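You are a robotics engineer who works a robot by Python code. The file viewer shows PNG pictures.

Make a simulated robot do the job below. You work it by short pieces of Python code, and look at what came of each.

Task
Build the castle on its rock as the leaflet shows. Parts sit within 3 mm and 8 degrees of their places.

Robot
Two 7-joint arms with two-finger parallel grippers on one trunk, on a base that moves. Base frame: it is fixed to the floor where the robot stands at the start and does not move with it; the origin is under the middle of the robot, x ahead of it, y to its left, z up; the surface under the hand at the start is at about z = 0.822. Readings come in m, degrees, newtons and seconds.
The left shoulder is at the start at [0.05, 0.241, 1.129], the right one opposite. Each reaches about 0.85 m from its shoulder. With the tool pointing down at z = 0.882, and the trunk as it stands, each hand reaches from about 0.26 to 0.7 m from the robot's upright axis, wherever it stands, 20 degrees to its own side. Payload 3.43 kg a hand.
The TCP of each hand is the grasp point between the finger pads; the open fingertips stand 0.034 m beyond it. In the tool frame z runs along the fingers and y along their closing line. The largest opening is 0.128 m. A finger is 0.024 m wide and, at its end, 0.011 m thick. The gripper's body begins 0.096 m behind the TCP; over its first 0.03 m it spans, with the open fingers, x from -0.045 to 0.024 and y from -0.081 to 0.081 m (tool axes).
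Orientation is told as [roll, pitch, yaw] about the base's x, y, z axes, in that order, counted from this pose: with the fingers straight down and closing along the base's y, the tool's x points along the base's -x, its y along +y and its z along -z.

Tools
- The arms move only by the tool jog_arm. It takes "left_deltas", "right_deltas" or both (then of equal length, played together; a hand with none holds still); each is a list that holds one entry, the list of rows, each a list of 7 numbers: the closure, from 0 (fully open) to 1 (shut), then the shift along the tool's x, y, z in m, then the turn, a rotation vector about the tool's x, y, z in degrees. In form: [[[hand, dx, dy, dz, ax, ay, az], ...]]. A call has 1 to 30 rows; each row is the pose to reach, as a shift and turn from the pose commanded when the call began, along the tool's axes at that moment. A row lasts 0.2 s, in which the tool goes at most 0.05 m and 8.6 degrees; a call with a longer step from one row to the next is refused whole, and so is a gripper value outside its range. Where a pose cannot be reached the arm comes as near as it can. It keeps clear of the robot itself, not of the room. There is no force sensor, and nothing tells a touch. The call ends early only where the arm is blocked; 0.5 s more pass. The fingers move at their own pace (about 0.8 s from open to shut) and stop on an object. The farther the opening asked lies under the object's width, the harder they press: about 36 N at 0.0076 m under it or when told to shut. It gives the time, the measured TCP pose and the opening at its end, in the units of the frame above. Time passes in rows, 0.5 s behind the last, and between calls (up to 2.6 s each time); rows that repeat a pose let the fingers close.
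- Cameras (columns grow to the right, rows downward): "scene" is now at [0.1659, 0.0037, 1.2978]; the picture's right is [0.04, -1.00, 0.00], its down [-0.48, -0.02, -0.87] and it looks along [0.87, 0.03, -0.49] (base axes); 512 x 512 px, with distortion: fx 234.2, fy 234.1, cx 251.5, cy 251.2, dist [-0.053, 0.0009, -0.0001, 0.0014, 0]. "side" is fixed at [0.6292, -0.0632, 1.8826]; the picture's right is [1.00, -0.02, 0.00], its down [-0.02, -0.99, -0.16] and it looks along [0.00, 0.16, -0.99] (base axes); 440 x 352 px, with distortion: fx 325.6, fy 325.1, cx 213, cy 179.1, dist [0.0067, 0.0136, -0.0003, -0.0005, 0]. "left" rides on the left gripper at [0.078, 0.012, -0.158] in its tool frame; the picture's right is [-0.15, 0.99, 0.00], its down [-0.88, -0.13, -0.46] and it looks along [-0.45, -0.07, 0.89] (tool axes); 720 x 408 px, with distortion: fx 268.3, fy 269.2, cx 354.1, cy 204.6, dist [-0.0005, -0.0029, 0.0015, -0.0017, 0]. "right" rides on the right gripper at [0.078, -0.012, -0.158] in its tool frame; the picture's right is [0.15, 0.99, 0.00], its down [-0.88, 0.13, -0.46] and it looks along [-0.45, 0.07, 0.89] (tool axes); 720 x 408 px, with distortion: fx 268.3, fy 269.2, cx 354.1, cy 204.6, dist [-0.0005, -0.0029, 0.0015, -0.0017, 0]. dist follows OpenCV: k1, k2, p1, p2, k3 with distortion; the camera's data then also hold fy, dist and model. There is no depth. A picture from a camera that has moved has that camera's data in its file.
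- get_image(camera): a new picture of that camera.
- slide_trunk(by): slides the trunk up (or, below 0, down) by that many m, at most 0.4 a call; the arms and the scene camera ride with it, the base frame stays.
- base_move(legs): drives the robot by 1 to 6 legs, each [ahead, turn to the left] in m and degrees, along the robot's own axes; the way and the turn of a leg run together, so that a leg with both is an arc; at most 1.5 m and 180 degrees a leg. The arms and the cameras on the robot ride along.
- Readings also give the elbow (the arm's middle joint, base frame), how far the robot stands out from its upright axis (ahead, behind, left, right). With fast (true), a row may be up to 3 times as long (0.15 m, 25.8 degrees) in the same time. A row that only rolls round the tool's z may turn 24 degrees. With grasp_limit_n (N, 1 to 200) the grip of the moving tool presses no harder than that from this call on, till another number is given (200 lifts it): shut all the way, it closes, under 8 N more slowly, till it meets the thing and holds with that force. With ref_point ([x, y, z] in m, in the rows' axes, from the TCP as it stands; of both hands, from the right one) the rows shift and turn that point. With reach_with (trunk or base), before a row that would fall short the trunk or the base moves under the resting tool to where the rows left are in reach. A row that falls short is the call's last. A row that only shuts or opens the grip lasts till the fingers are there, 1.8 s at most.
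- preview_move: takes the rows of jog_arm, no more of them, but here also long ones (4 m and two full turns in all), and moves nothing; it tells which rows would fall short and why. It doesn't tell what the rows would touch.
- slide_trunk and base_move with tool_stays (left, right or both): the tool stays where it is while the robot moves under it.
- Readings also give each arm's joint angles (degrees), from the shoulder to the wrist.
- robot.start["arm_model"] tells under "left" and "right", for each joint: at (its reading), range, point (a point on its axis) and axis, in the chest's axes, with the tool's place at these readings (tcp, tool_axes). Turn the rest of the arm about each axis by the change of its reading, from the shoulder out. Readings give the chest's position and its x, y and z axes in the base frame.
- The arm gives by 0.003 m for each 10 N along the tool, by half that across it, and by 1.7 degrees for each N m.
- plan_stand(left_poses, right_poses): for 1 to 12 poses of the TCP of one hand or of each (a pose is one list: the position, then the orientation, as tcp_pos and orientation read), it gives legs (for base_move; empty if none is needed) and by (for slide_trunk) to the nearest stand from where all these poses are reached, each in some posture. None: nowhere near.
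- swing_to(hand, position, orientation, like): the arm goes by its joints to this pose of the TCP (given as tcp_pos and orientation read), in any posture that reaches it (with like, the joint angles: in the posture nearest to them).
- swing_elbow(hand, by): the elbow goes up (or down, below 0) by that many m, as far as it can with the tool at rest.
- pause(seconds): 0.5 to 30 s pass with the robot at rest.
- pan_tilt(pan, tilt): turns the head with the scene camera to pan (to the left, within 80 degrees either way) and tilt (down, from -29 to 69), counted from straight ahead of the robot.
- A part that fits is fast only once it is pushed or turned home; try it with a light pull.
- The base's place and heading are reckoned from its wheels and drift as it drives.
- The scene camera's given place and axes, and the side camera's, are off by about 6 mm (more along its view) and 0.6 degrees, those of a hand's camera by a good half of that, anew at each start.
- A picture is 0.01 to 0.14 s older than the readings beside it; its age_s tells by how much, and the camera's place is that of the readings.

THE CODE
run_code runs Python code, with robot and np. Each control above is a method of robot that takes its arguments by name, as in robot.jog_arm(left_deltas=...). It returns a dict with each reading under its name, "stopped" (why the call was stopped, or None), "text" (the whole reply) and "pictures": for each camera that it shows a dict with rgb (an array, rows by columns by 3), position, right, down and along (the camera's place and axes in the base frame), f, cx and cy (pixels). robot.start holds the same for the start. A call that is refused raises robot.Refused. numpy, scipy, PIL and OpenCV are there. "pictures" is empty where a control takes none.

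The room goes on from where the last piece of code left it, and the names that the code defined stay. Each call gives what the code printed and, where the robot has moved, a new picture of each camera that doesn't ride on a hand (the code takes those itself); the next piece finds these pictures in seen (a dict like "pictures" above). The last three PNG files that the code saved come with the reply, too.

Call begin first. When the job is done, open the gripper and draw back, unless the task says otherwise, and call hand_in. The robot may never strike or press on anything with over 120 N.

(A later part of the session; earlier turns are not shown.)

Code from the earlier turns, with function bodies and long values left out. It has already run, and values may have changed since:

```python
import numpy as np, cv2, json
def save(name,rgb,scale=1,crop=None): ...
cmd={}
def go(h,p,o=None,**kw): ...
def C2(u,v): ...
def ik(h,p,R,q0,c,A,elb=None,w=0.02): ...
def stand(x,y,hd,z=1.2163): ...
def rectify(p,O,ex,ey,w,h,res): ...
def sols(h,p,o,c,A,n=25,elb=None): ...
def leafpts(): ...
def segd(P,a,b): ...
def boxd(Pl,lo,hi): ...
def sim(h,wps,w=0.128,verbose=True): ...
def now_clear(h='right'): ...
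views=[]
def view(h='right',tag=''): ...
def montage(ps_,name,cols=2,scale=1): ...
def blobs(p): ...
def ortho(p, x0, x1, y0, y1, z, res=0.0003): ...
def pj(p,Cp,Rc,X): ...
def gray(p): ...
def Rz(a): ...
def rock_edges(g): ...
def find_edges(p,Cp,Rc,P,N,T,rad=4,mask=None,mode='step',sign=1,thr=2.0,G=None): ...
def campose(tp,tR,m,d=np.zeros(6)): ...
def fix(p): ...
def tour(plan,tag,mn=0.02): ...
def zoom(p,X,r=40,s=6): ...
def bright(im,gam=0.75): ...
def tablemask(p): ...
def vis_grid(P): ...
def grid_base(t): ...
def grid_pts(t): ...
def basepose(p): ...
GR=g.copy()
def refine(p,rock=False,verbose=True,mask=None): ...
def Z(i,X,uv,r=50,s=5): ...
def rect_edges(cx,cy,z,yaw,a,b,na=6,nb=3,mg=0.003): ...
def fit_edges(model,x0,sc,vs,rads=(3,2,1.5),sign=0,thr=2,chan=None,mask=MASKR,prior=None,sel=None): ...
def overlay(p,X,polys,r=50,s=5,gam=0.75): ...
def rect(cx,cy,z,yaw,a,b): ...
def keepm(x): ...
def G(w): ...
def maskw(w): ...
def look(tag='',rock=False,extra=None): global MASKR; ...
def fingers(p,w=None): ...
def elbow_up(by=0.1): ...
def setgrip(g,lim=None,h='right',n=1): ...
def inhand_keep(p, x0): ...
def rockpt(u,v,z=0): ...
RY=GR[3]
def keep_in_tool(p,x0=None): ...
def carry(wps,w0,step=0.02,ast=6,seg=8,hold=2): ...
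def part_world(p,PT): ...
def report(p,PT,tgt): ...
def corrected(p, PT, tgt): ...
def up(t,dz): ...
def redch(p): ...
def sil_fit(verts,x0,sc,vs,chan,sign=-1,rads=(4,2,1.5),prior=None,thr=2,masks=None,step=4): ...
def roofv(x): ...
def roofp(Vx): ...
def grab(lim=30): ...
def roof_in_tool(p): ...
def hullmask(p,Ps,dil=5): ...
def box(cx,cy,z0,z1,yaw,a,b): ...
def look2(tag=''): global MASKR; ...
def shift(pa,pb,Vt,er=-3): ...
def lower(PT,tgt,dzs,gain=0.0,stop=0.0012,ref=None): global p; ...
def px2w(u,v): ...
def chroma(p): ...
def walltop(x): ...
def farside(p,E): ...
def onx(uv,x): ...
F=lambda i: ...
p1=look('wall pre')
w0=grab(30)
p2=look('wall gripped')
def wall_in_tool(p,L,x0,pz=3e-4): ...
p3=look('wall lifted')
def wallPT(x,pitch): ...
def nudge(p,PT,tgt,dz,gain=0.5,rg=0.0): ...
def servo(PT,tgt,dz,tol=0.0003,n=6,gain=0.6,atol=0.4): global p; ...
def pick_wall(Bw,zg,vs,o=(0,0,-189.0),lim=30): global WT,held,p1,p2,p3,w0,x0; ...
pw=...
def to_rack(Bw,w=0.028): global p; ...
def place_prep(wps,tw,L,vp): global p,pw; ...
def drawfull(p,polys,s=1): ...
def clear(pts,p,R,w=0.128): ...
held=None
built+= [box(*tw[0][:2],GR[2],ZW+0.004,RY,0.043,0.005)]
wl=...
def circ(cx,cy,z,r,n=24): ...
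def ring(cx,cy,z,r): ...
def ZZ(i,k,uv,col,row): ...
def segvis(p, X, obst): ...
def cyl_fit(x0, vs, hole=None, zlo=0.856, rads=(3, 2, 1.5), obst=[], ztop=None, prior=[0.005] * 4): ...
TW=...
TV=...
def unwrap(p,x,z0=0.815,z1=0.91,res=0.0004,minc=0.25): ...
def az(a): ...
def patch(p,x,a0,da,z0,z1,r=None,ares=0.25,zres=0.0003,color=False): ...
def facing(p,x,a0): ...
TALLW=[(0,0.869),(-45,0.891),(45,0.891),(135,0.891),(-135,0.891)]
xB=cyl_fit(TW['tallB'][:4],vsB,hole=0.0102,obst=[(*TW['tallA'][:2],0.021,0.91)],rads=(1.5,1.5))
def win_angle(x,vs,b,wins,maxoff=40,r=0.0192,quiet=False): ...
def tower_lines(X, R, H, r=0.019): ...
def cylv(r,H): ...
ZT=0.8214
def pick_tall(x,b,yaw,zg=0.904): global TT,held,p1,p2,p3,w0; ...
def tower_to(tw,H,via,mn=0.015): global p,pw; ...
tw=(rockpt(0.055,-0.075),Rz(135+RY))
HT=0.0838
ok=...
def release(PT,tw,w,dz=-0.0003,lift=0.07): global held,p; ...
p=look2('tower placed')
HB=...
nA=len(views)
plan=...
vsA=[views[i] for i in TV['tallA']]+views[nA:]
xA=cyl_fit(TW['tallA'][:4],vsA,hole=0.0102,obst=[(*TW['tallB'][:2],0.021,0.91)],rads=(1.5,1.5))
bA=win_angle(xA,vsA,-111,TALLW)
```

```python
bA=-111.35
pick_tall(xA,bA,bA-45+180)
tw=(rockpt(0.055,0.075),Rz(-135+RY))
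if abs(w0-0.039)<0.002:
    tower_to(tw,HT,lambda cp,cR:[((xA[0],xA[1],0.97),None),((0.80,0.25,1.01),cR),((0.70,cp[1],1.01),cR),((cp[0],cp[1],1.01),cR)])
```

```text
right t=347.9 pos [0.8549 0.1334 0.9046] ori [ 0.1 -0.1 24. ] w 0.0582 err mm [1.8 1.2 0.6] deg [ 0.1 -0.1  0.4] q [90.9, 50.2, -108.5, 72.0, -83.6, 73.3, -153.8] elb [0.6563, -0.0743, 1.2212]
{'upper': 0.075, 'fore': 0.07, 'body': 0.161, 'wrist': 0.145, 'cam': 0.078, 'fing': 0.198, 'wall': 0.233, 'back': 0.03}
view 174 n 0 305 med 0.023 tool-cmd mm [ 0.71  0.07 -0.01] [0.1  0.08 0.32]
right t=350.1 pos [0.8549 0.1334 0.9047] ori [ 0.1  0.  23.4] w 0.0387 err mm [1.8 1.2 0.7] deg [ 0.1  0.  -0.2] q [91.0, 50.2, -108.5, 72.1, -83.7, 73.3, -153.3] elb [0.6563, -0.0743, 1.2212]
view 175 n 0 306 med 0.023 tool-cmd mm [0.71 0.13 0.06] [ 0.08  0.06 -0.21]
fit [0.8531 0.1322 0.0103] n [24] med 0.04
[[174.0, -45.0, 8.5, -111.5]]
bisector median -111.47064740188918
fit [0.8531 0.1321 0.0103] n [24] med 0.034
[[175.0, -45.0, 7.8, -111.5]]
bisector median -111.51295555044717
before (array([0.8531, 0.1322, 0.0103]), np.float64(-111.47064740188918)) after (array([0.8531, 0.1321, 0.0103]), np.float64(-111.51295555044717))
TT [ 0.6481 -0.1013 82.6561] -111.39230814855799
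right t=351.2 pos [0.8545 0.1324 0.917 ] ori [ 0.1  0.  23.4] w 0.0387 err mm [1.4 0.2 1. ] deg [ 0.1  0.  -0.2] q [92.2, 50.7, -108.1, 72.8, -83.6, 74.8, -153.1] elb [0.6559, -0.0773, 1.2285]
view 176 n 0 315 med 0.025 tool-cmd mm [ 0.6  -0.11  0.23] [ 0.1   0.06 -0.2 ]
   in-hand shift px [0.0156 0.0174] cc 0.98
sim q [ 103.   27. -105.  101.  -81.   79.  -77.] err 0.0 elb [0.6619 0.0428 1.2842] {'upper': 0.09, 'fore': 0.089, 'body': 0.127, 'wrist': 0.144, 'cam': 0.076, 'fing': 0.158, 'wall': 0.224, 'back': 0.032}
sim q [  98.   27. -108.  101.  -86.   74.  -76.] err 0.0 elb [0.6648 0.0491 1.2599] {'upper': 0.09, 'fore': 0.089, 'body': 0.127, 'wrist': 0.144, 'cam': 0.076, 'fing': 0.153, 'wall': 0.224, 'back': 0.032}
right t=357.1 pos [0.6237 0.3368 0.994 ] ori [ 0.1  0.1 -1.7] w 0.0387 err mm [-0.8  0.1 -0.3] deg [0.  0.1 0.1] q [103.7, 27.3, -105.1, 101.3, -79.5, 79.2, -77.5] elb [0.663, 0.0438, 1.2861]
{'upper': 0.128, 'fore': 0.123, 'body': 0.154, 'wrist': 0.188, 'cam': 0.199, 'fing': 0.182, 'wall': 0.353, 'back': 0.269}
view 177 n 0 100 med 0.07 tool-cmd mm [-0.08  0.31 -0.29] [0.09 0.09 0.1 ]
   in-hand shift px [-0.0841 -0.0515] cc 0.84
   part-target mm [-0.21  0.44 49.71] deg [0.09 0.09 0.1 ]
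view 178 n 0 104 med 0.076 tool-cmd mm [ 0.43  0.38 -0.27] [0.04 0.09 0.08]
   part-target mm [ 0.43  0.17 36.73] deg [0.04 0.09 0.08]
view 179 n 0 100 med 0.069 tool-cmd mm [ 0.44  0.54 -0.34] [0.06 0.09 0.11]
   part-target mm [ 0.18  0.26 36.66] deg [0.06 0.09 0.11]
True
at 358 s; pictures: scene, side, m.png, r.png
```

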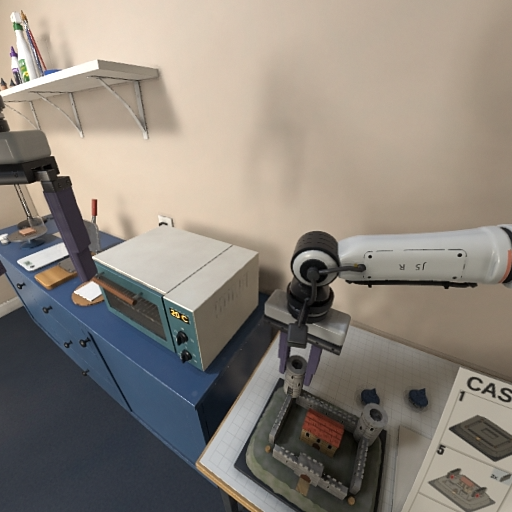

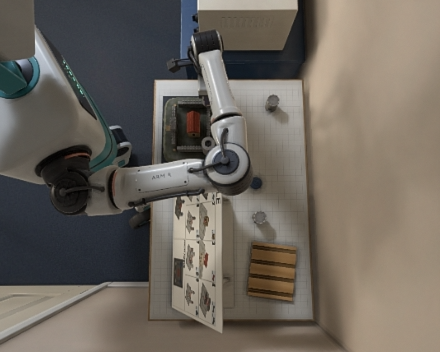

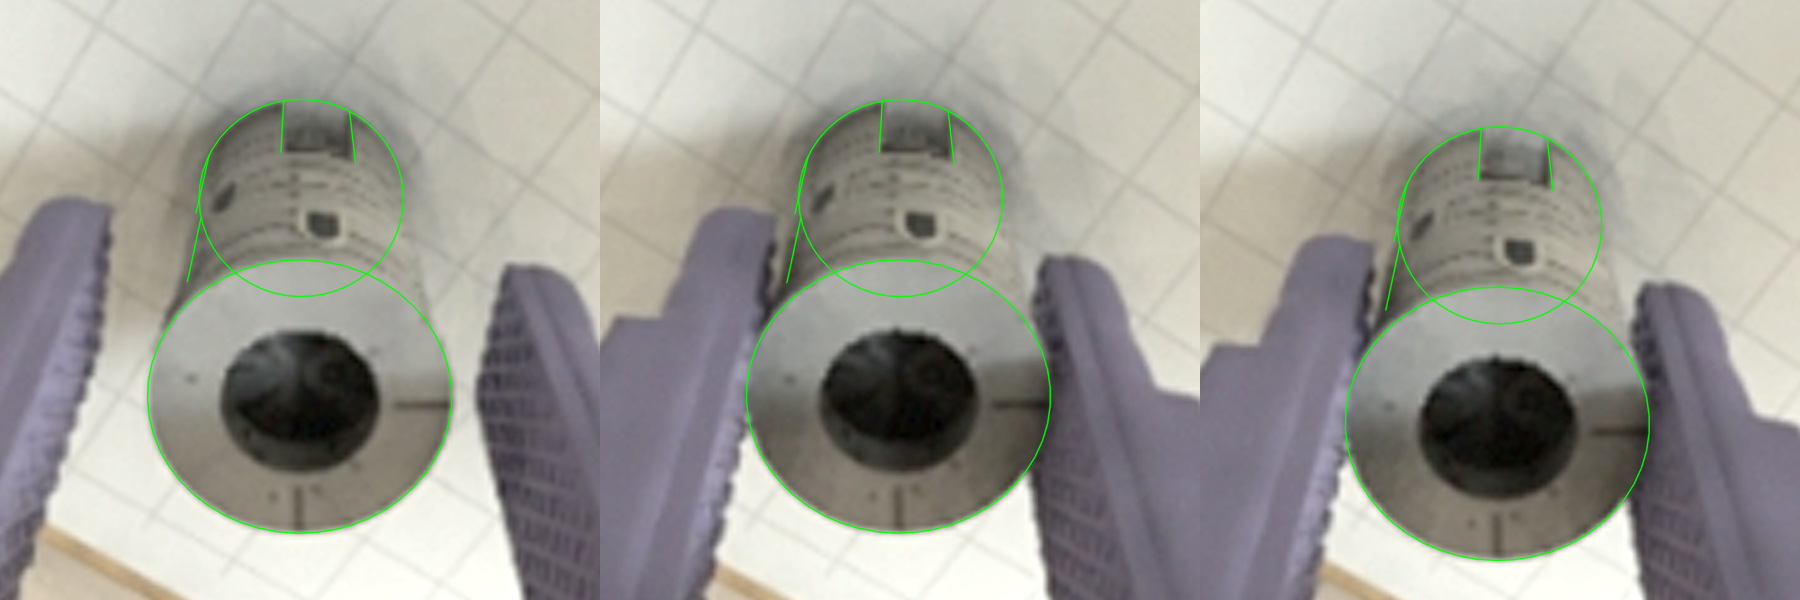

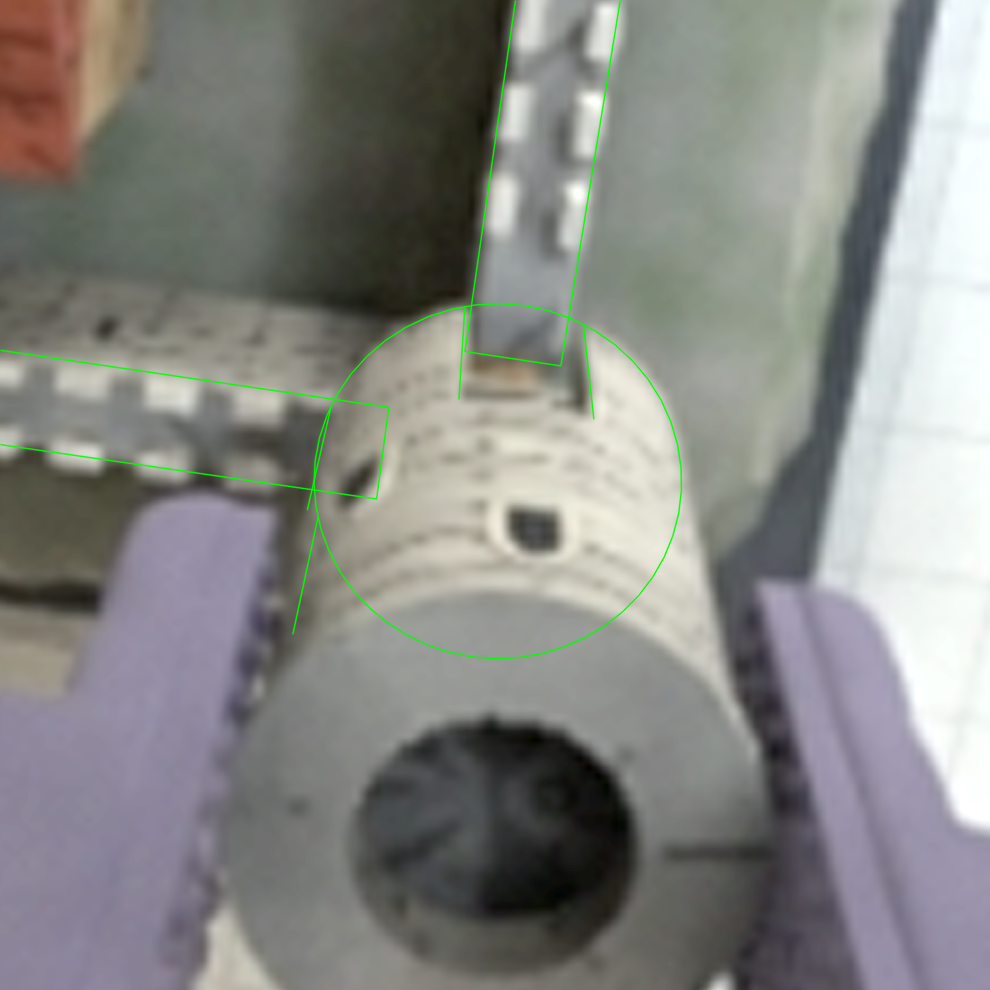

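```python
ok=lower(TT,tw,[0.033,0.030,0.027,0.022,0.017],gain=0.2,ref=pw)
if ok: ok=lower(TT,tw,[0.014,0.011,0.008,0.005,0.002,0,-0.002],gain=0.2,ref=pw)
now_clear()
save('r.png',overlay(p,tw[0]+[0,0,0.03],wl,55,7))
```

```text
view 180 n 0 105 med 0.073 tool-cmd mm [-0.4   0.17 -0.89] [0.07 0.12 0.1 ]
 dz 33.0 w 0.0387
   part-target mm [-0.73 -0.15 32.11] deg [0.07 0.12 0.1 ]
   in-hand shift px [-0.0501 -0.0108] cc 0.98
view 181 n 0 109 med 0.088 tool-cmd mm [-0.47  0.16 -0.32] [0.08 0.11 0.09]
 dz 30.0 w 0.0387
   part-target mm [-0.65 -0.11 29.68] deg [0.08 0.11 0.09]
   in-hand shift px [-0.0326 -0.0202] cc 0.97
view 182 n 0 103 med 0.081 tool-cmd mm [-0.1  -0.71 -0.71] [0.06 0.08 0.1 ]
 dz 27.0 w 0.0387
   part-target mm [-0.11 -0.99 26.29] deg [0.06 0.08 0.1 ]
   in-hand shift px [-0.0472 -0.0095] cc 0.96
view 183 n 0 104 med 0.082 tool-cmd mm [ 0.55 -0.21 -0.76] [0.1  0.08 0.1 ]
 dz 22.0 w 0.0387
   part-target mm [ 0.56 -0.24 21.24] deg [0.1  0.08 0.1 ]
   in-hand shift px [-0.0518 -0.0262] cc 0.97
view 184 n 0 106 med 0.073 tool-cmd mm [-0.07 -0.55 -0.46] [0.09 0.06 0.12]
 dz 17.0 w 0.0387
   part-target mm [-0.14 -0.54 16.54] deg [0.09 0.06 0.12]
   in-hand shift px [-0.0511 -0.0053] cc 0.96
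view 185 n 0 103 med 0.055 tool-cmd mm [-0.08 -0.74 -1.17] [0.04 0.11 0.09]
 dz 14.0 w 0.0387
   part-target mm [-0.2  -0.69 12.83] deg [0.04 0.11 0.09]
   in-hand shift px [-0.0849 -0.0138] cc 0.95
view 186 n 0 103 med 0.084 tool-cmd mm [-0.12 -0.78 -0.75] [0.02 0.11 0.09]
 dz 11.0 w 0.0387
   part-target mm [-0.19 -0.62 10.26] deg [0.02 0.11 0.09]
   in-hand shift px [-0.0564 -0.0229] cc 0.95
view 187 n 0 108 med 0.083 tool-cmd mm [ 0.59 -0.43 -0.79] [0.04 0.09 0.1 ]
 dz 8.0 w 0.0387
   part-target mm [ 0.58 -0.13  7.21] deg [0.04 0.09 0.1 ]
   in-hand shift px [-0.0637 -0.0537] cc 0.95
view 188 n 0 103 med 0.067 tool-cmd mm [ 0.13 -0.5  -0.83] [0.04 0.06 0.12]
 dz 5.0 w 0.0387
   part-target mm [ 0.05 -0.17  4.17] deg [0.04 0.06 0.12]
   in-hand shift px [-0.0753 -0.0318] cc 0.94
view 189 n 0 103 med 0.076 tool-cmd mm [-0.07  0.27 -0.3 ] [0.05 0.06 0.11]
 dz 2.0 w 0.0387
   part-target mm [-0.17  0.66  1.7 ] deg [0.05 0.06 0.11]
   in-hand shift px [-0.0397 -0.0475] cc 0.93
view 190 n 0 102 med 0.07 tool-cmd mm [-0.02  0.46 -0.35] [0.03 0.06 0.09]
 dz 0.0 w 0.0387
   part-target mm [-0.08  0.68 -0.35] deg [0.03 0.06 0.09]
   in-hand shift px [-0.052  -0.0441] cc 0.93
view 191 n 0 101 med 0.067 tool-cmd mm [-0.03  0.79  1.47] [-0.06  0.01  0.09]
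 dz -2.0 w 0.0387
   part-target mm [ 0.01  0.74 -0.53] deg [-0.06  0.01  0.09]
   in-hand shift px [-0.0536 -0.0602] cc 0.93
contact
{'upper': 0.108, 'fore': 0.092, 'body': 0.155, 'wrist': 0.178, 'cam': 0.191, 'fing': 0.183, 'wall': 0.36, 'back': 0.27}
at 365 s; pictures: scene, side, r.png
```

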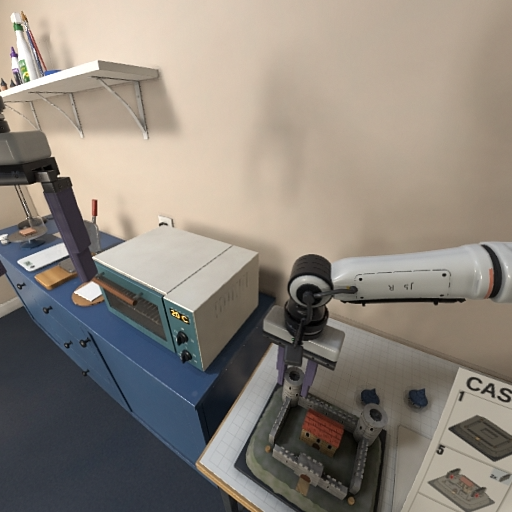

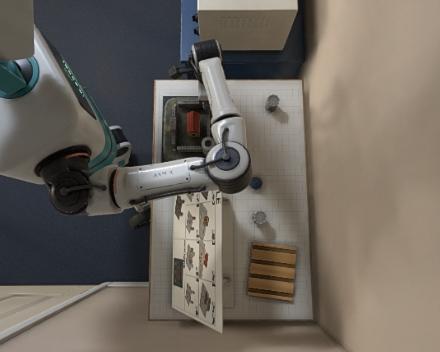

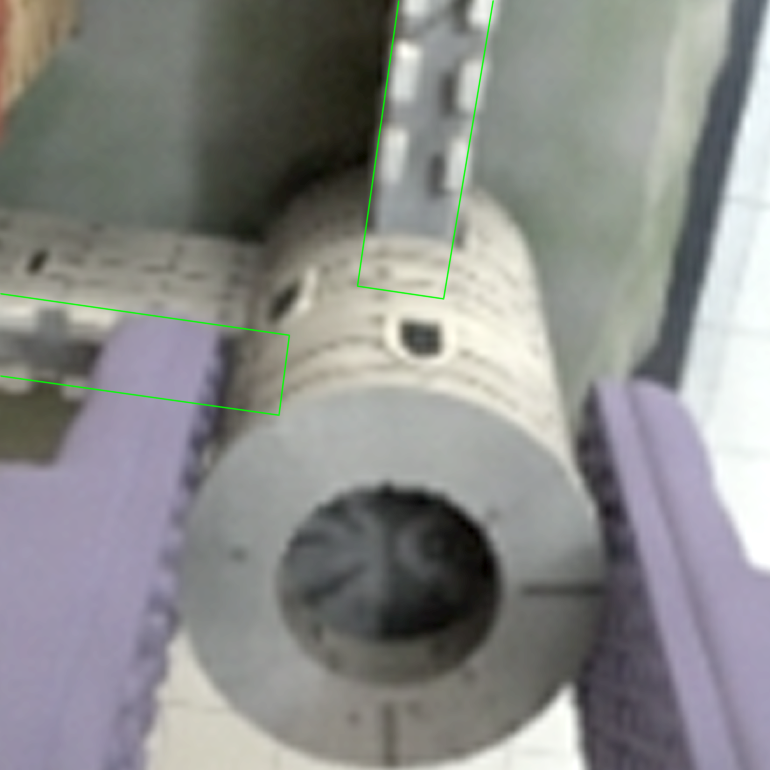

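```python
release(TT,tw,0.054)
built.append(cylv(0.02,HT)+tw[0])
p=look2('tower placed')
HA=fit_edges(lambda y:circ(y[0],y[1],y[2],y[3],24),[*tw[0][:2],GR[2]+HT,0.0103],[1e-3]*4,[p],rads=(2,1.5),sign=1,mask=None,prior=[3e-3,3e-3,1e-4,1e-3]); print(HA[:2]-tw[0][:2])
xS=TW['shortB']; nS=len(views)
plan=[((0.72,0.30,1.02),(0,0,-30),0),((0.79,0.18,1.0),(0,0,-65),0),(np.r_[xS[:2],0.95]+az(70)*0.06,(0,0,-110),1),(np.r_[xS[:2],0.95]+az(25)*0.035,(0,0,-155),1),(np.r_[xS[:2],0.95]+az(-50)*0.05,(0,0,-230),1),(np.r_[xS[:2],0.95]+[0.02,0.03,0],(0,0,-140),0),(np.r_[xS[:2],0.95]+[0,0.05,0],(0,0,-70),1),(np.r_[xS[:2],0.94],(0,0,-65),1)]
for p_,o,t_ in plan:
    m_,e=sim('right',[(p_,o)],w=0.064)
    if m_<0.015 or e>0.001: print('skip'); continue
    go('right',p_,o,hold=2,g=G(0.064),quiet=True)
    if t_: look('shortB')
now_clear()
montage([bright(zoom(q,(*xS[:2],0.85),45,4)) for q in views[nS:]],'m.png',cols=5)
save('r.png',np.hstack([unwrap(q,[*xS[:3],0.019],res=0.0003,z1=0.89) for q in views[nS:]]))
```

```text
view 192 n 0 103 med 0.066 tool-cmd mm [0.32 0.23 0.01] [0.11 0.09 0.1 ]
   part-target mm [ 0.23  0.13 -0.29] deg [0.11 0.09 0.1 ]
right t=366.3 pos [0.6258 0.3369 0.9441] ori [ 0.1  0.1 -1.7] w 0.054 err mm [1.3 0.4 0.1] deg [0.  0.1 0.1] q [99.0, 26.5, -108.8, 100.9, -84.5, 73.9, -76.6] elb [0.6637, 0.0491, 1.262]
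right t=367.8 pos [0.6241 0.3377 1.0139] ori [ 0.1  0.1 -1.7] w 0.054 err mm [-0.4  1.2 -0.1] deg [0.  0.1 0.1] q [105.2, 27.5, -103.5, 101.2, -77.8, 81.2, -77.8] elb [0.6619, 0.0399, 1.2899]
view 193 n 0 149 med 0.079 tool-cmd mm [-0.45  0.69 -0.19] [0.14 0.06 0.1 ]
fit [0.624  0.3369 0.9454 0.0102] n [24] med 0.048
[0.0002 0.0001]
sim q [ 106.   34. -106.   90.  -77.   83.  -68.] err 0.0 elb [0.6613 0.0068 1.2884] {'upper': 0.132, 'fore': 0.132, 'body': 0.128, 'wrist': 0.173, 'cam': 0.181, 'fing': 0.143, 'wall': 0.317, 'back': 0.16}
sim q [ 106.   51. -112.   89.  -80.   81.  -50.] err 0.0 elb [ 0.6486 -0.0823  1.2769] {'upper': 0.124, 'fore': 0.123, 'body': 0.082, 'wrist': 0.126, 'cam': 0.125, 'fing': 0.097, 'wall': 0.228, 'back': 0.084}
sim q [ 107.   74. -117.   96.  -87.   78.  -20.] err 0.0 elb [ 0.589  -0.1902  1.245 ] {'upper': 0.106, 'fore': 0.077, 'body': 0.061, 'wrist': 0.086, 'cam': 0.099, 'fing': 0.084, 'wall': 0.12, 'back': 0.085}
view 194 n 0 150 med 0.076 tool-cmd mm [ 0.33 -0.05  0.81] [-0.19  0.06 -0.04]
sim q [ 108.   78. -118.   93.  -87.   79.   18.] err 0.0 elb [ 0.575  -0.2057  1.2399] {'upper': 0.105, 'fore': 0.074, 'body': 0.061, 'wrist': 0.084, 'cam': 0.123, 'fing': 0.102, 'wall': 0.104, 'back': 0.029}
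view 195 n 0 215 med 0.029 tool-cmd mm [-0.69  0.56 -0.15] [-0.23 -0.02 -0.23]
sim q [ 106.   84. -115.   91.  -88.   81.   85.] err 0.0 elb [ 0.5511 -0.227   1.2299] {'upper': 0.105, 'fore': 0.066, 'body': 0.072, 'wrist': 0.093, 'cam': 0.144, 'fing': 0.116, 'wall': 0.083, 'back': 0.028}
view 196 n 0 147 med 0.035 tool-cmd mm [ 0.02 -0.16  0.48] [-0.26 -0.14 -0.13]
sim q [ 102.   78. -111.   96.  -89.   80.    7.] err 0.0 elb [ 0.5752 -0.205   1.2374] {'upper': 0.104, 'fore': 0.068, 'body': 0.06, 'wrist': 0.079, 'cam': 0.136, 'fing': 0.106, 'wall': 0.086, 'back': 0.032}
sim q [  97.   78. -107.  101.  -90.   80.  -58.] err 0.0 elb [ 0.5756 -0.2054  1.2363] {'upper': 0.103, 'fore': 0.068, 'body': 0.045, 'wrist': 0.064, 'cam': 0.04, 'fing': 0.08, 'wall': 0.104, 'back': 0.063}
view 197 n 0 188 med 0.029 tool-cmd mm [-0.45  0.34  0.95] [-0.08 -0.07 -0.08]
sim q [  93.   85. -103.  100.  -92.   80.  -70.] err 0.0 elb [ 0.5496 -0.2283  1.2297] {'upper': 0.104, 'fore': 0.057, 'body': 0.046, 'wrist': 0.062, 'cam': 0.034, 'fing': 0.083, 'wall': 0.082, 'back': 0.101}
view 198 n 0 165 med 0.026 tool-cmd mm [0.08 0.64 0.26] [ 0.02 -0.08  0.23]
{'upper': 0.109, 'fore': 0.058, 'body': 0.048, 'wrist': 0.062, 'cam': 0.034, 'fing': 0.087, 'wall': 0.082, 'back': 0.1}
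at 384 s; pictures: scene, side, m.png, r.png
```

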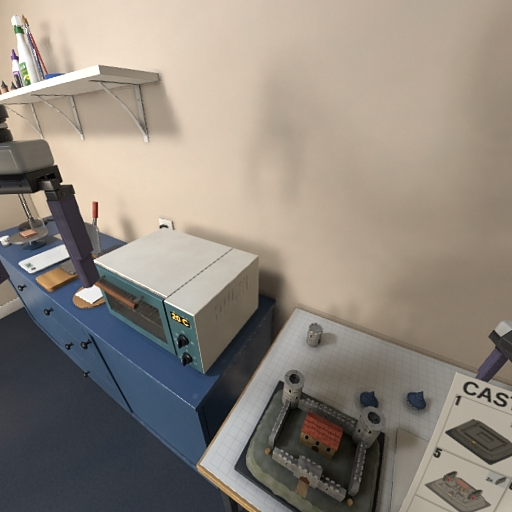

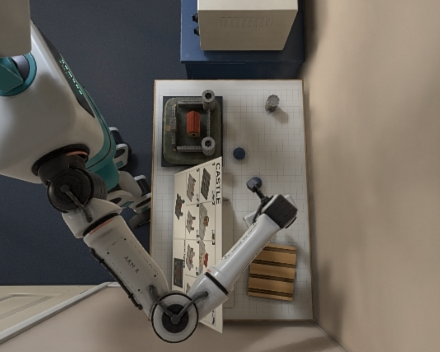

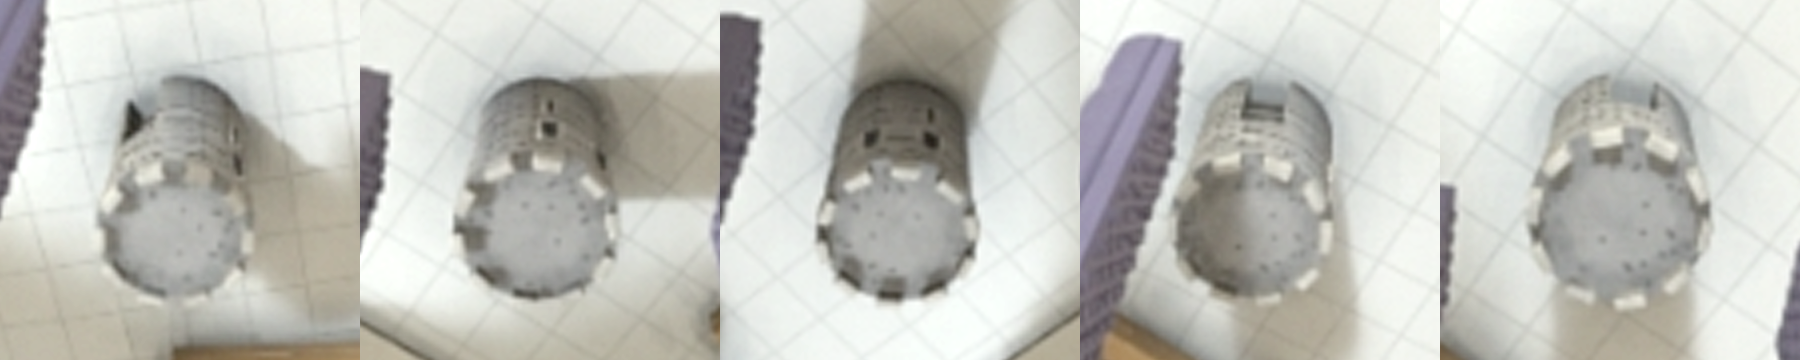

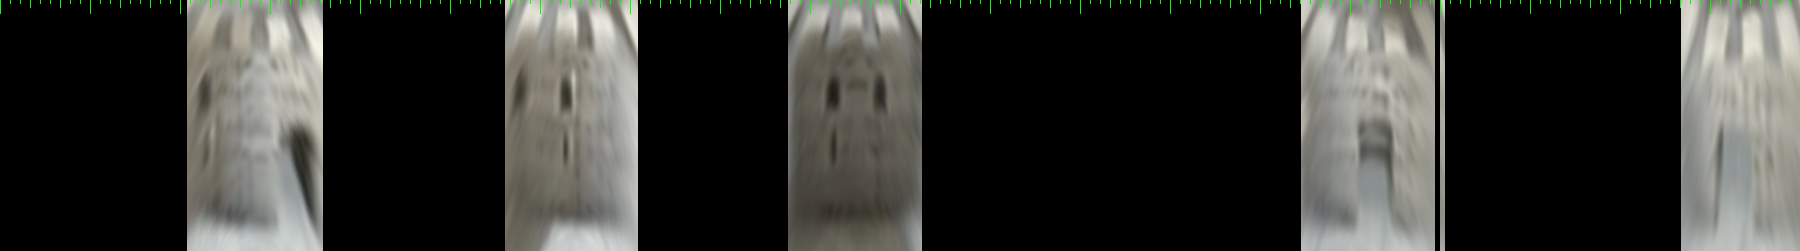

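```python
SHW=[(180,0.8615),(135,0.8615),(-135,0.8615)]
def merlon_fit(x,vs,ph,zt=0.8835,n=10):
    # bright merlon tops: centroid fit of cx,cy,z,phase,r
    y0=np.array([x[0],x[1],zt,ph,0.0186]); sc=np.array([1e-3,1e-3,1e-3,1,1e-3]); y=y0.copy()
    pts=lambda y:np.array([np.r_[y[:2],y[2]]+az(y[3]+36*i)*y[4] for i in range(n)])
    for it in range(3):
        obs=[]
        for p in vs:
            fix(p); uv=pj(p,p['C'],p['R'],pts(y)); im=p['rgb'].astype(float); g_=im.mean(2)+3*(im[...,0]-im[...,2])
            for i,(u,v) in enumerate(uv):
                if not(8<u<711 and 8<v<399) or p['mask'][int(v),int(u)]: continue
                obs.append((p,i,u,v))
        break
    return pts(y)
vsS=[views[i] for i in TV['shortB']]+views[nS:]
xS=cyl_fit([*TW['shortB'][:3],0.0193],vsS,zlo=0.857,rads=(1.5,1.5),prior=[3e-3,3e-3,1e-5,2e-3])
bS=win_angle(xS,vsS,160,SHW)
def notch_fit(x,b,vs,free=False):
    def mod(y):
        P=[];N=[];T=[]
        for a in(-45,45):
            for s in(-1,1):
                for z in (0.826,0.832,0.838,0.844,0.850):
                    P.append(np.r_[y[0],y[1],z]+az(y[2]+a+s*y[3])*0.019); N.append(az(y[2]+a+s*90)); T.append((0,0,1.))
        return np.array(P),np.array(N),np.array(T)
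    def sel(p,E): 
        f_=np.array([facing(p,x,b+a)[0] for a in(-45,45)]); return np.repeat(np.abs(f_)<22,10)
    return fit_edges(mod,[x[0],x[1],b,18.4],[1e-3,1e-3,1,1],vs,rads=(1.5,1.5),mask=None,sel=sel,thr=2,prior=[1e-5,1e-5,3,2])
notch_fit(xS,bS,[views[i] for i in (0,6,14,15,nS+3,nS+4)])
HS=0.056
montage([overlay(q,(*xS[:2],0.85),tower_lines(np.r_[xS[:2],ZT],Rz(bS),0.062),40,5) for q in views[nS:]+[views[6],views[15],views[33]]],'m.png',cols=4)
```

```text
cyl [ 0.7727 -0.0339  0.877   0.0196] [10, 10, 10, 2, 8, 7, 10, 10, 10, 10, 10, 8, 10, 2, 10] 0.29
[[23.0, 135.0, -37.2, 158.9], [25.0, 180.0, -37.7, 159.4], [25.0, 135.0, 7.3, 158.8], [27.0, 135.0, -2.3, 158.8], [28.0, 180.0, 9.3, 158.9], [28.0, -135.0, -35.7, 159.9], [195.0, -135.0, 5.7, 159.9], [196.0, 180.0, -25.3, 159.3], [196.0, 135.0, 19.7, 158.2]]
bisector median 158.93254100968653
fit [  0.7727  -0.0339 159.0522  16.8421] n [10, 9, 10, 10, 10, 8] med 0.158
at 384 s; pictures: m.png
```

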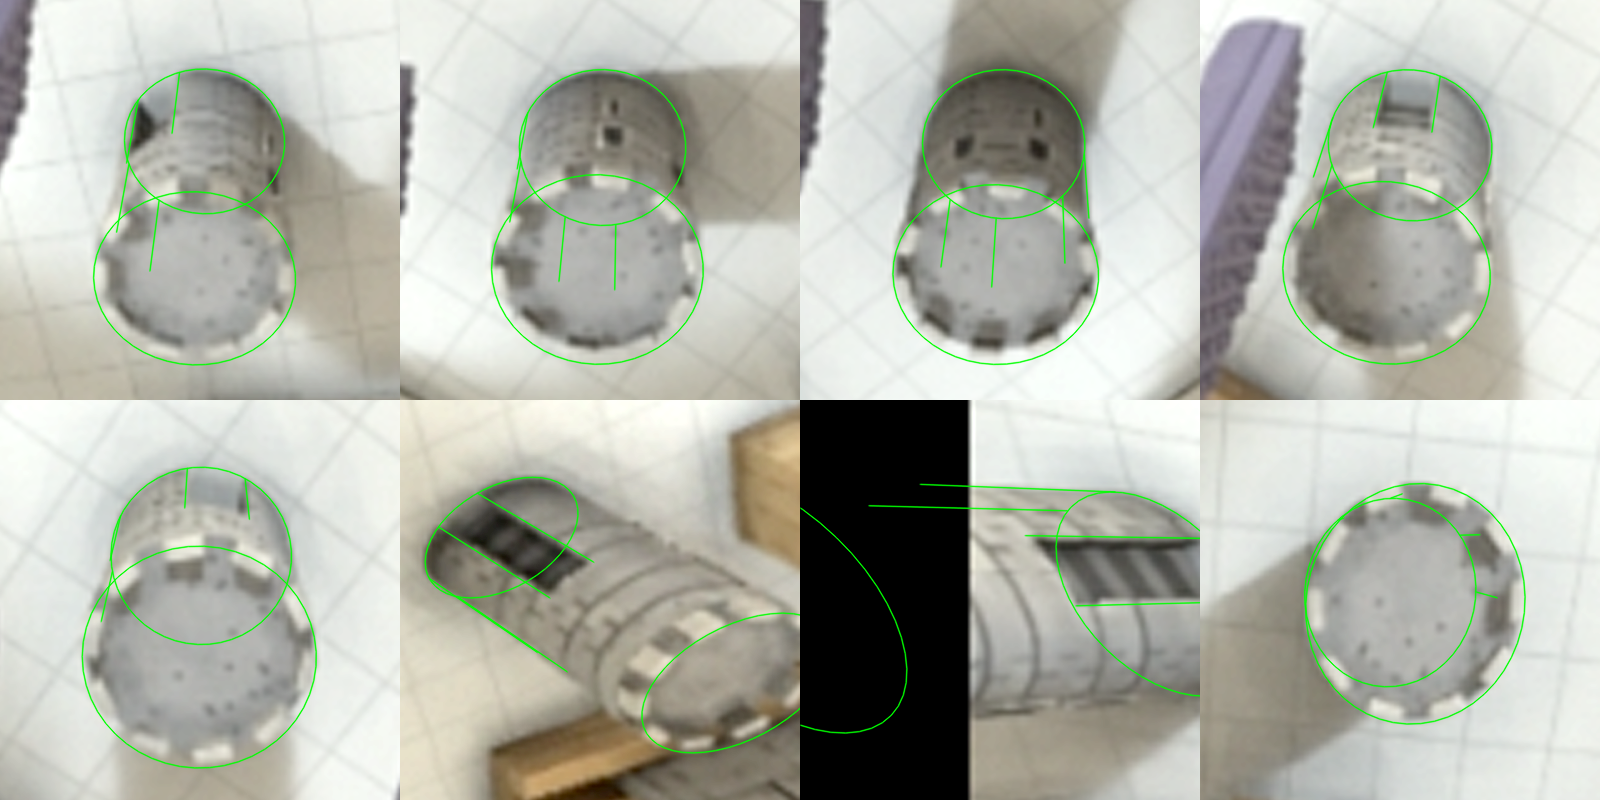

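```python
def top_motion(pa,pb,x,z,r=0.0185):
    ims=[]
    for q in(pa,pb):
        g_=np.log(ortho(fix(q),x[0]-0.025,x[0]+0.025,x[1]-0.025,x[1]+0.025,z,0.00025).astype(np.float32).mean(2)+5)
        ims.append(cv2.GaussianBlur(g_,(0,0),1.5)-cv2.GaussianBlur(g_,(0,0),7))
    n=ims[0].shape[0]; c_=(n-1)/2; mk=np.zeros(ims[0].shape,np.uint8); cv2.circle(mk,(n//2,n//2),int(r/0.00025),1,-1)
    W=np.eye(2,3,dtype=np.float32); cc,W=cv2.findTransformECC(ims[0],ims[1],W,cv2.MOTION_EUCLIDEAN,(3,80,1e-6),mk,1)
    d=W@np.array([c_,c_,1])-c_; ang=-np.degrees(np.arctan2(W[1,0],W[0,0]))
    dxy=np.array([-d[1],-d[0]])*0.00025; print('   top moved mm',dxy*1e3,'turned',round(ang,2),'cc',round(cc,2)); return dxy,ang
def pick_short(x,b,yaw,zg=0.895):
    global p1,p2,p3,w0,TT,held
    o=(0,0,yaw)
    go('right',(x[0],x[1],zg+0.03),o,step=0.012,hold=1,quiet=True,g=G(0.058))
    go('right',(x[0],x[1],zg),o,step=0.01,hold=2); now_clear()
    p1=look('tower pre'); w0=grab(30); p2=look('tower gripped')
    dxy,ang=top_motion(p1,p2,x,0.879)
    tp,tR=p2['tool']; TT=(tR.T@(np.r_[np.array(x[:2])+dxy,ZT]-tp),tR.T@Rz(b+ang)); held=cylv(0.02,0.06)@TT[1].T+TT[0]; print('TT',TT[0]*1e3,b+ang)
    carry([(cmd['right'][0]+[0,0,0.012],None)],w0,step=0.006); p3=look('tower lifted'); shift(p2,p3,held)
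    montage([overlay(p1,(x[0],x[1],0.86),tower_lines(np.r_[x[:2],ZT],Rz(b),0.062),50,6)]+[overlay(q,(x[0],x[1],0.86),tower_lines(*part_world(q,TT),0.062),50,6) for q in (p2,p3)],'m.png',cols=3)
bS=159.1
sim('right',[((xS[0],xS[1],0.895),(0,0,bS-45-180))],w=0.058)
pick_short(xS,bS,bS-45-180)
tw=(rockpt(-0.055,-0.075),Rz(45+RY))
if abs(w0-0.039)<0.002:
    tower_to(tw,0.062,lambda cp,cR:[((xS[0],xS[1],0.95),None),((0.79,0.02,1.0),None),((0.78,0.22,1.03),(0,0,-100)),((0.70,0.263,1.04),(0,0,-140)),((0.54,0.263,1.04),cR),((cp[0],cp[1],1.03),cR)])
```

```text
sim q [  88.   83. -106.   98.  -93.   72.  -69.] err 0.0 elb [ 0.5572 -0.2219  1.2241] {'upper': 0.101, 'fore': 0.031, 'body': 0.048, 'wrist': 0.061, 'cam': 0.034, 'fing': 0.1, 'wall': 0.084, 'back': 0.101}
right t=385.5 pos [ 0.7726 -0.0326  0.8946] ori [ -0.2  -0.1 -65.9] w 0.0583 err mm [-0.1  1.3 -0.4] deg [-0.2  0.1 -0. ] q [86.9, 82.9, -104.9, 98.3, -93.2, 72.3, -68.7] elb [0.5563, -0.224, 1.2269]
{'upper': 0.101, 'fore': 0.031, 'body': 0.058, 'wrist': 0.061, 'cam': 0.035, 'fing': 0.111, 'wall': 0.088, 'back': 0.101}
view 199 n 0 150 med 0.027 tool-cmd mm [-0.32  0.6   0.11] [-0.09 -0.08 -0.11]
right t=387.7 pos [ 0.7725 -0.0327  0.8945] ori [ -0.2  -0.1 -65.9] w 0.0365 err mm [-0.2  1.2 -0.5] deg [-0.2  0.1 -0. ] q [86.9, 82.9, -104.9, 98.3, -93.2, 72.3, -68.7] elb [0.5575, -0.2226, 1.2241]
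view 200 n 0 161 med 0.023 tool-cmd mm [-0.38  0.54 -0.  ] [-0.09 -0.08 -0.1 ]
   top moved mm [-0.0069 -0.0193] turned 0.07 cc 0.9
TT [-0.5213  0.0743 73.5984] 159.16522
right t=388.6 pos [ 0.7732 -0.0335  0.908 ] ori [ -0.2  -0.1 -65.9] w 0.0365 err mm [0.5 0.4 1. ] deg [-0.2  0.1 -0. ] q [87.8, 83.6, -103.8, 99.1, -92.9, 74.3, -68.7] elb [0.554, -0.2245, 1.2259]
view 201 n 0 162 med 0.025 tool-cmd mm [-0.62  0.34 -0.3 ] [-0.09  0.   -0.09]
   in-hand shift px [-0.0074  0.0077] cc 0.99
at 389 s; pictures: scene, side, m.png
```

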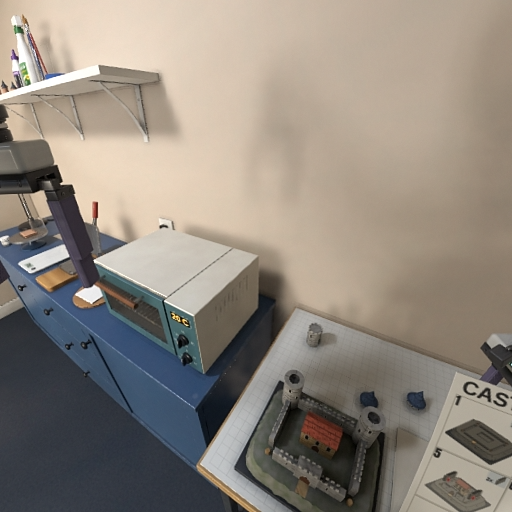

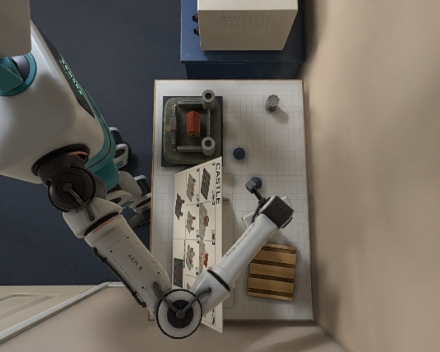

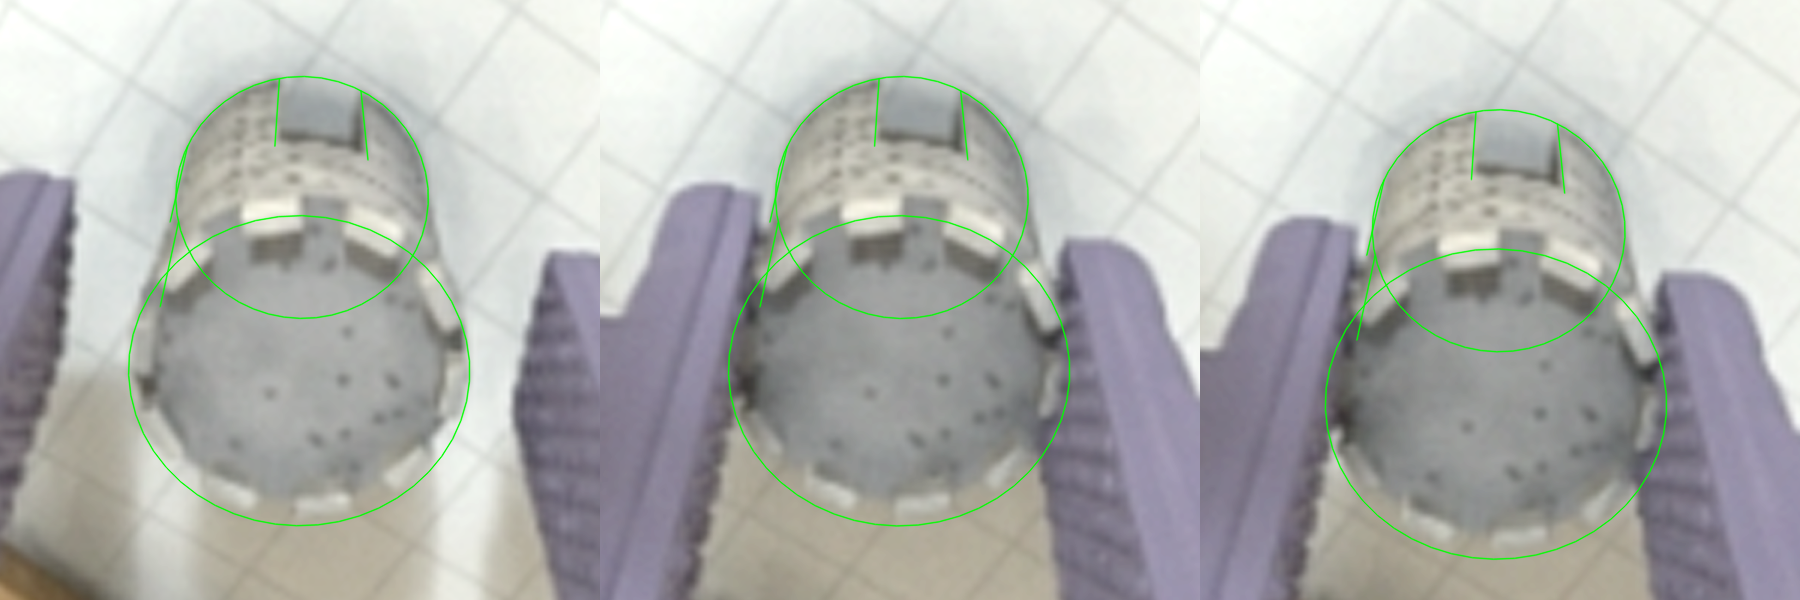

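```python
tower_to(tw,0.06,lambda cp,cR:[((xS[0],xS[1],0.95),None),((0.79,0.02,1.0),None),((0.78,0.22,1.03),(0,0,-100)),((0.70,0.263,1.04),(0,0,-140)),((0.54,0.263,1.04),cR),((cp[0],cp[1],1.03),cR)])
```

```text
sim q [  99.   49. -102.  143.  -90.   82.  125.] err 0.0 elb [ 0.6548 -0.0704  1.2627] {'upper': 0.1, 'fore': 0.05, 'body': 0.047, 'wrist': 0.061, 'cam': 0.035, 'fing': 0.059, 'wall': 0.081, 'back': 0.084}
sim q [  92.   48. -108.  141. -102.   79.  126.] err 0.0 elb [ 0.6581 -0.0639  1.2348] {'upper': 0.085, 'fore': 0.05, 'body': 0.047, 'wrist': 0.061, 'cam': 0.035, 'fing': 0.035, 'wall': 0.081, 'back': 0.084}
right t=398.7 pos [0.5101 0.1901 0.9855] ori [  0.1  -0.1 178.2] w 0.0365 err mm [-0.2  0.1  0.3] deg [-0.1 -0.  -0. ] q [105.1, 47.7, -108.0, 142.9, -89.1, 78.0, 124.7] elb [0.6534, -0.0673, 1.2853]
{'upper': 0.13, 'fore': 0.122, 'body': 0.099, 'wrist': 0.12, 'cam': 0.058, 'fing': 0.06, 'wall': 0.243, 'back': 0.328}
view 202 n 0 60 med 0.078 tool-cmd mm [ 0.24 -0.07  0.11] [-0.06 -0.05 -0.1 ]
   in-hand shift px [0.1818 0.1306] cc 0.56
   part-target mm [ 0.31 -0.14 50.1 ] deg [-0.06 -0.05 -0.1 ]
view 203 n 0 59 med 0.071 tool-cmd mm [ 0.41  0.04 -0.28] [-0.09 -0.05 -0.1 ]
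   part-target mm [ 0.29  0.01 36.72] deg [-0.09 -0.05 -0.1 ]
True
at 399 s; pictures: scene, side, r.png
```

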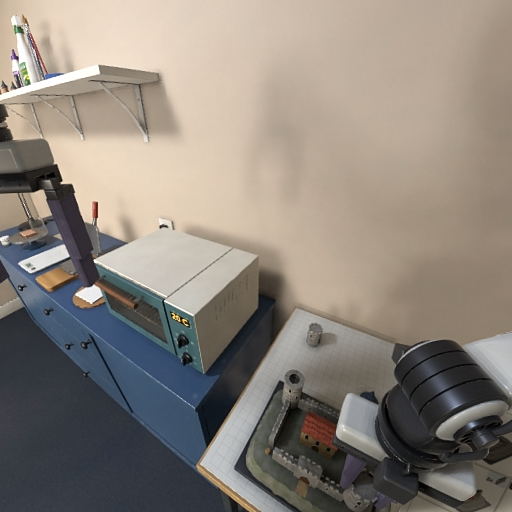

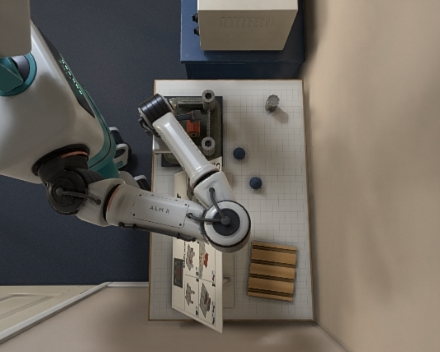

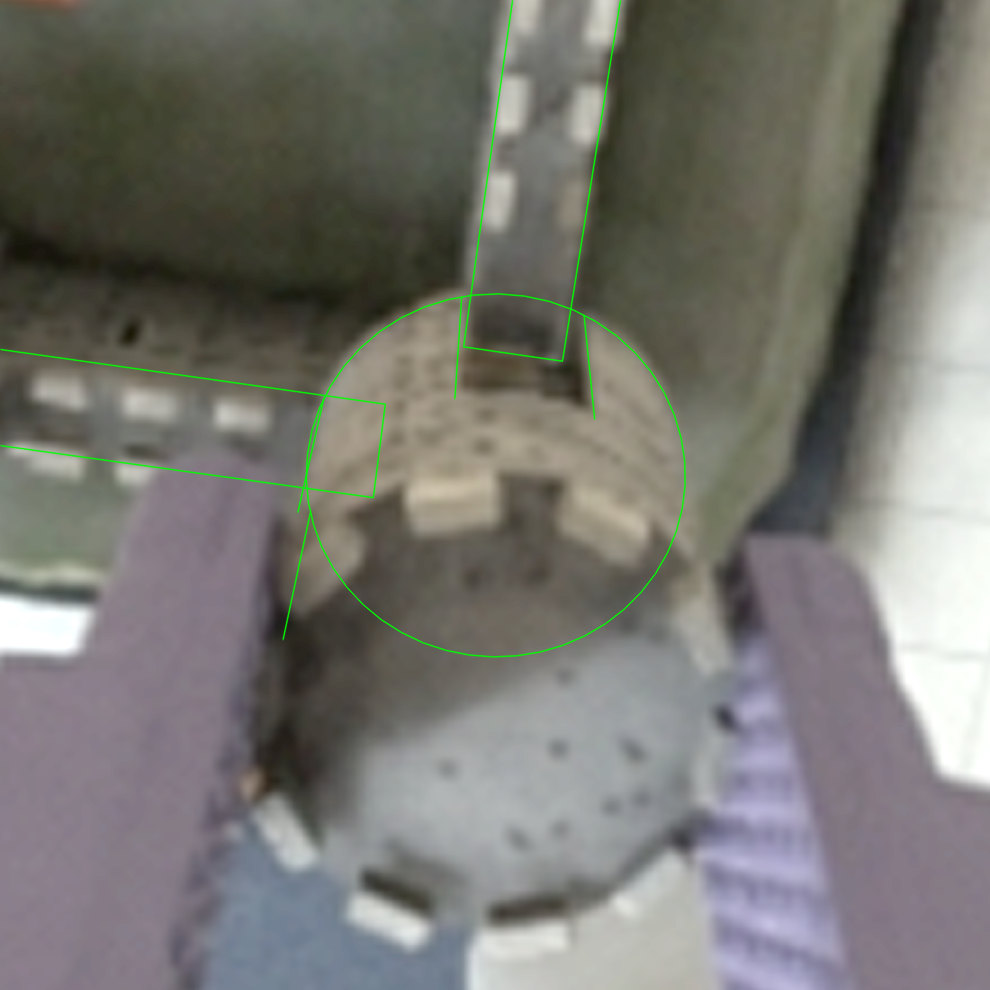

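```python
ok=lower(TT,tw,[0.033,0.030,0.027,0.022,0.017],gain=0.2,ref=pw)
if ok: ok=lower(TT,tw,[0.014,0.011,0.008,0.005,0.002,0,-0.002],gain=0.2,ref=pw)
now_clear()
save('r.png',overlay(p,tw[0]+[0,0,0.03],wl,55,7))
```

```text
view 204 n 0 59 med 0.081 tool-cmd mm [0.38 0.03 0.34] [-0.07 -0.04 -0.11]
 dz 33.0 w 0.0365
   part-target mm [ 0.19  0.02 33.34] deg [-0.07 -0.04 -0.11]
   in-hand shift px [0.0273 0.018 ] cc 0.94
view 205 n 0 59 med 0.066 tool-cmd mm [ 0.32  0.02 -0.24] [-0.1  -0.12 -0.12]
 dz 30.0 w 0.0365
   part-target mm [ 0.18 -0.02 29.76] deg [-0.1  -0.12 -0.12]
   in-hand shift px [0.0206 0.0588] cc 0.92
view 206 n 0 57 med 0.06 tool-cmd mm [ 0.41 -0.17 -0.08] [-0.09 -0.03 -0.12]
 dz 27.0 w 0.0365
   part-target mm [ 0.13 -0.2  26.92] deg [-0.09 -0.03 -0.12]
   in-hand shift px [-0.0035 -0.0082] cc 0.9
view 207 n 0 59 med 0.07 tool-cmd mm [ 0.79 -0.38  0.55] [-0.07  0.03 -0.11]
 dz 22.0 w 0.0365
   part-target mm [ 0.41 -0.35 22.55] deg [-0.07  0.03 -0.11]
   in-hand shift px [ 0.0118 -0.0121] cc 0.87
view 208 n 0 56 med 0.072 tool-cmd mm [ 0.39 -0.29  0.02] [-0.09 -0.04 -0.12]
 dz 17.0 w 0.0365
   part-target mm [ 0.   -0.21 17.02] deg [-0.09 -0.04 -0.12]
   in-hand shift px [ 0.0048 -0.0417] cc 0.87
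view 209 n 0 57 med 0.067 tool-cmd mm [ 0.34 -0.09 -0.1 ] [-0.08 -0.06 -0.11]
 dz 14.0 w 0.0365
   part-target mm [-0.01  0.04 13.9 ] deg [-0.08 -0.06 -0.11]
   in-hand shift px [ 0.0221 -0.0265] cc 0.87
view 210 n 0 57 med 0.087 tool-cmd mm [ 0.26 -0.21 -0.13] [-0.09 -0.05 -0.09]
 dz 11.0 w 0.0365
   part-target mm [-0.11 -0.09 10.87] deg [-0.09 -0.05 -0.09]
   in-hand shift px [-0.033  -0.0134] cc 0.87
view 211 n 0 57 med 0.068 tool-cmd mm [ 0.09 -0.24 -0.2 ] [-0.06 -0.27 -0.12]
 dz 8.0 w 0.0365
   part-target mm [ 0.03 -0.07  7.8 ] deg [-0.06 -0.27 -0.12]
   in-hand shift px [-0.0372 -0.0212] cc 0.87
view 212 n 0 56 med 0.073 tool-cmd mm [ 0.04 -0.44 -0.25] [-0.08 -0.06 -0.08]
 dz 5.0 w 0.0365
   part-target mm [-0.3  -0.28  4.75] deg [-0.08 -0.06 -0.08]
   in-hand shift px [-0.062   0.0206] cc 0.86
view 213 n 0 54 med 0.081 tool-cmd mm [-0.14 -0.61 -0.28] [-0.09 -0.03 -0.09]
 dz 2.0 w 0.0365
   part-target mm [-0.46 -0.41  1.72] deg [-0.09 -0.03 -0.09]
   in-hand shift px [-0.0832  0.023 ] cc 0.85
view 214 n 0 53 med 0.062 tool-cmd mm [-0.25 -0.68 -0.19] [-0.07 -0.06 -0.08]
 dz 0.0 w 0.0365
   part-target mm [-0.43 -0.37 -0.19] deg [-0.07 -0.06 -0.08]
   in-hand shift px [-0.1062  0.0524] cc 0.84
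view 215 n 0 52 med 0.06 tool-cmd mm [-0.09 -0.47  1.76] [-0.05 -0.06 -0.08]
 dz -2.0 w 0.0365
   part-target mm [-0.18 -0.07 -0.24] deg [-0.05 -0.06 -0.08]
   in-hand shift px [-0.1339  0.0464] cc 0.83
contact
{'upper': 0.106, 'fore': 0.088, 'body': 0.075, 'wrist': 0.097, 'cam': 0.038, 'fing': 0.042, 'wall': 0.254, 'back': 0.329}
at 406 s; pictures: scene, side, r.png
```

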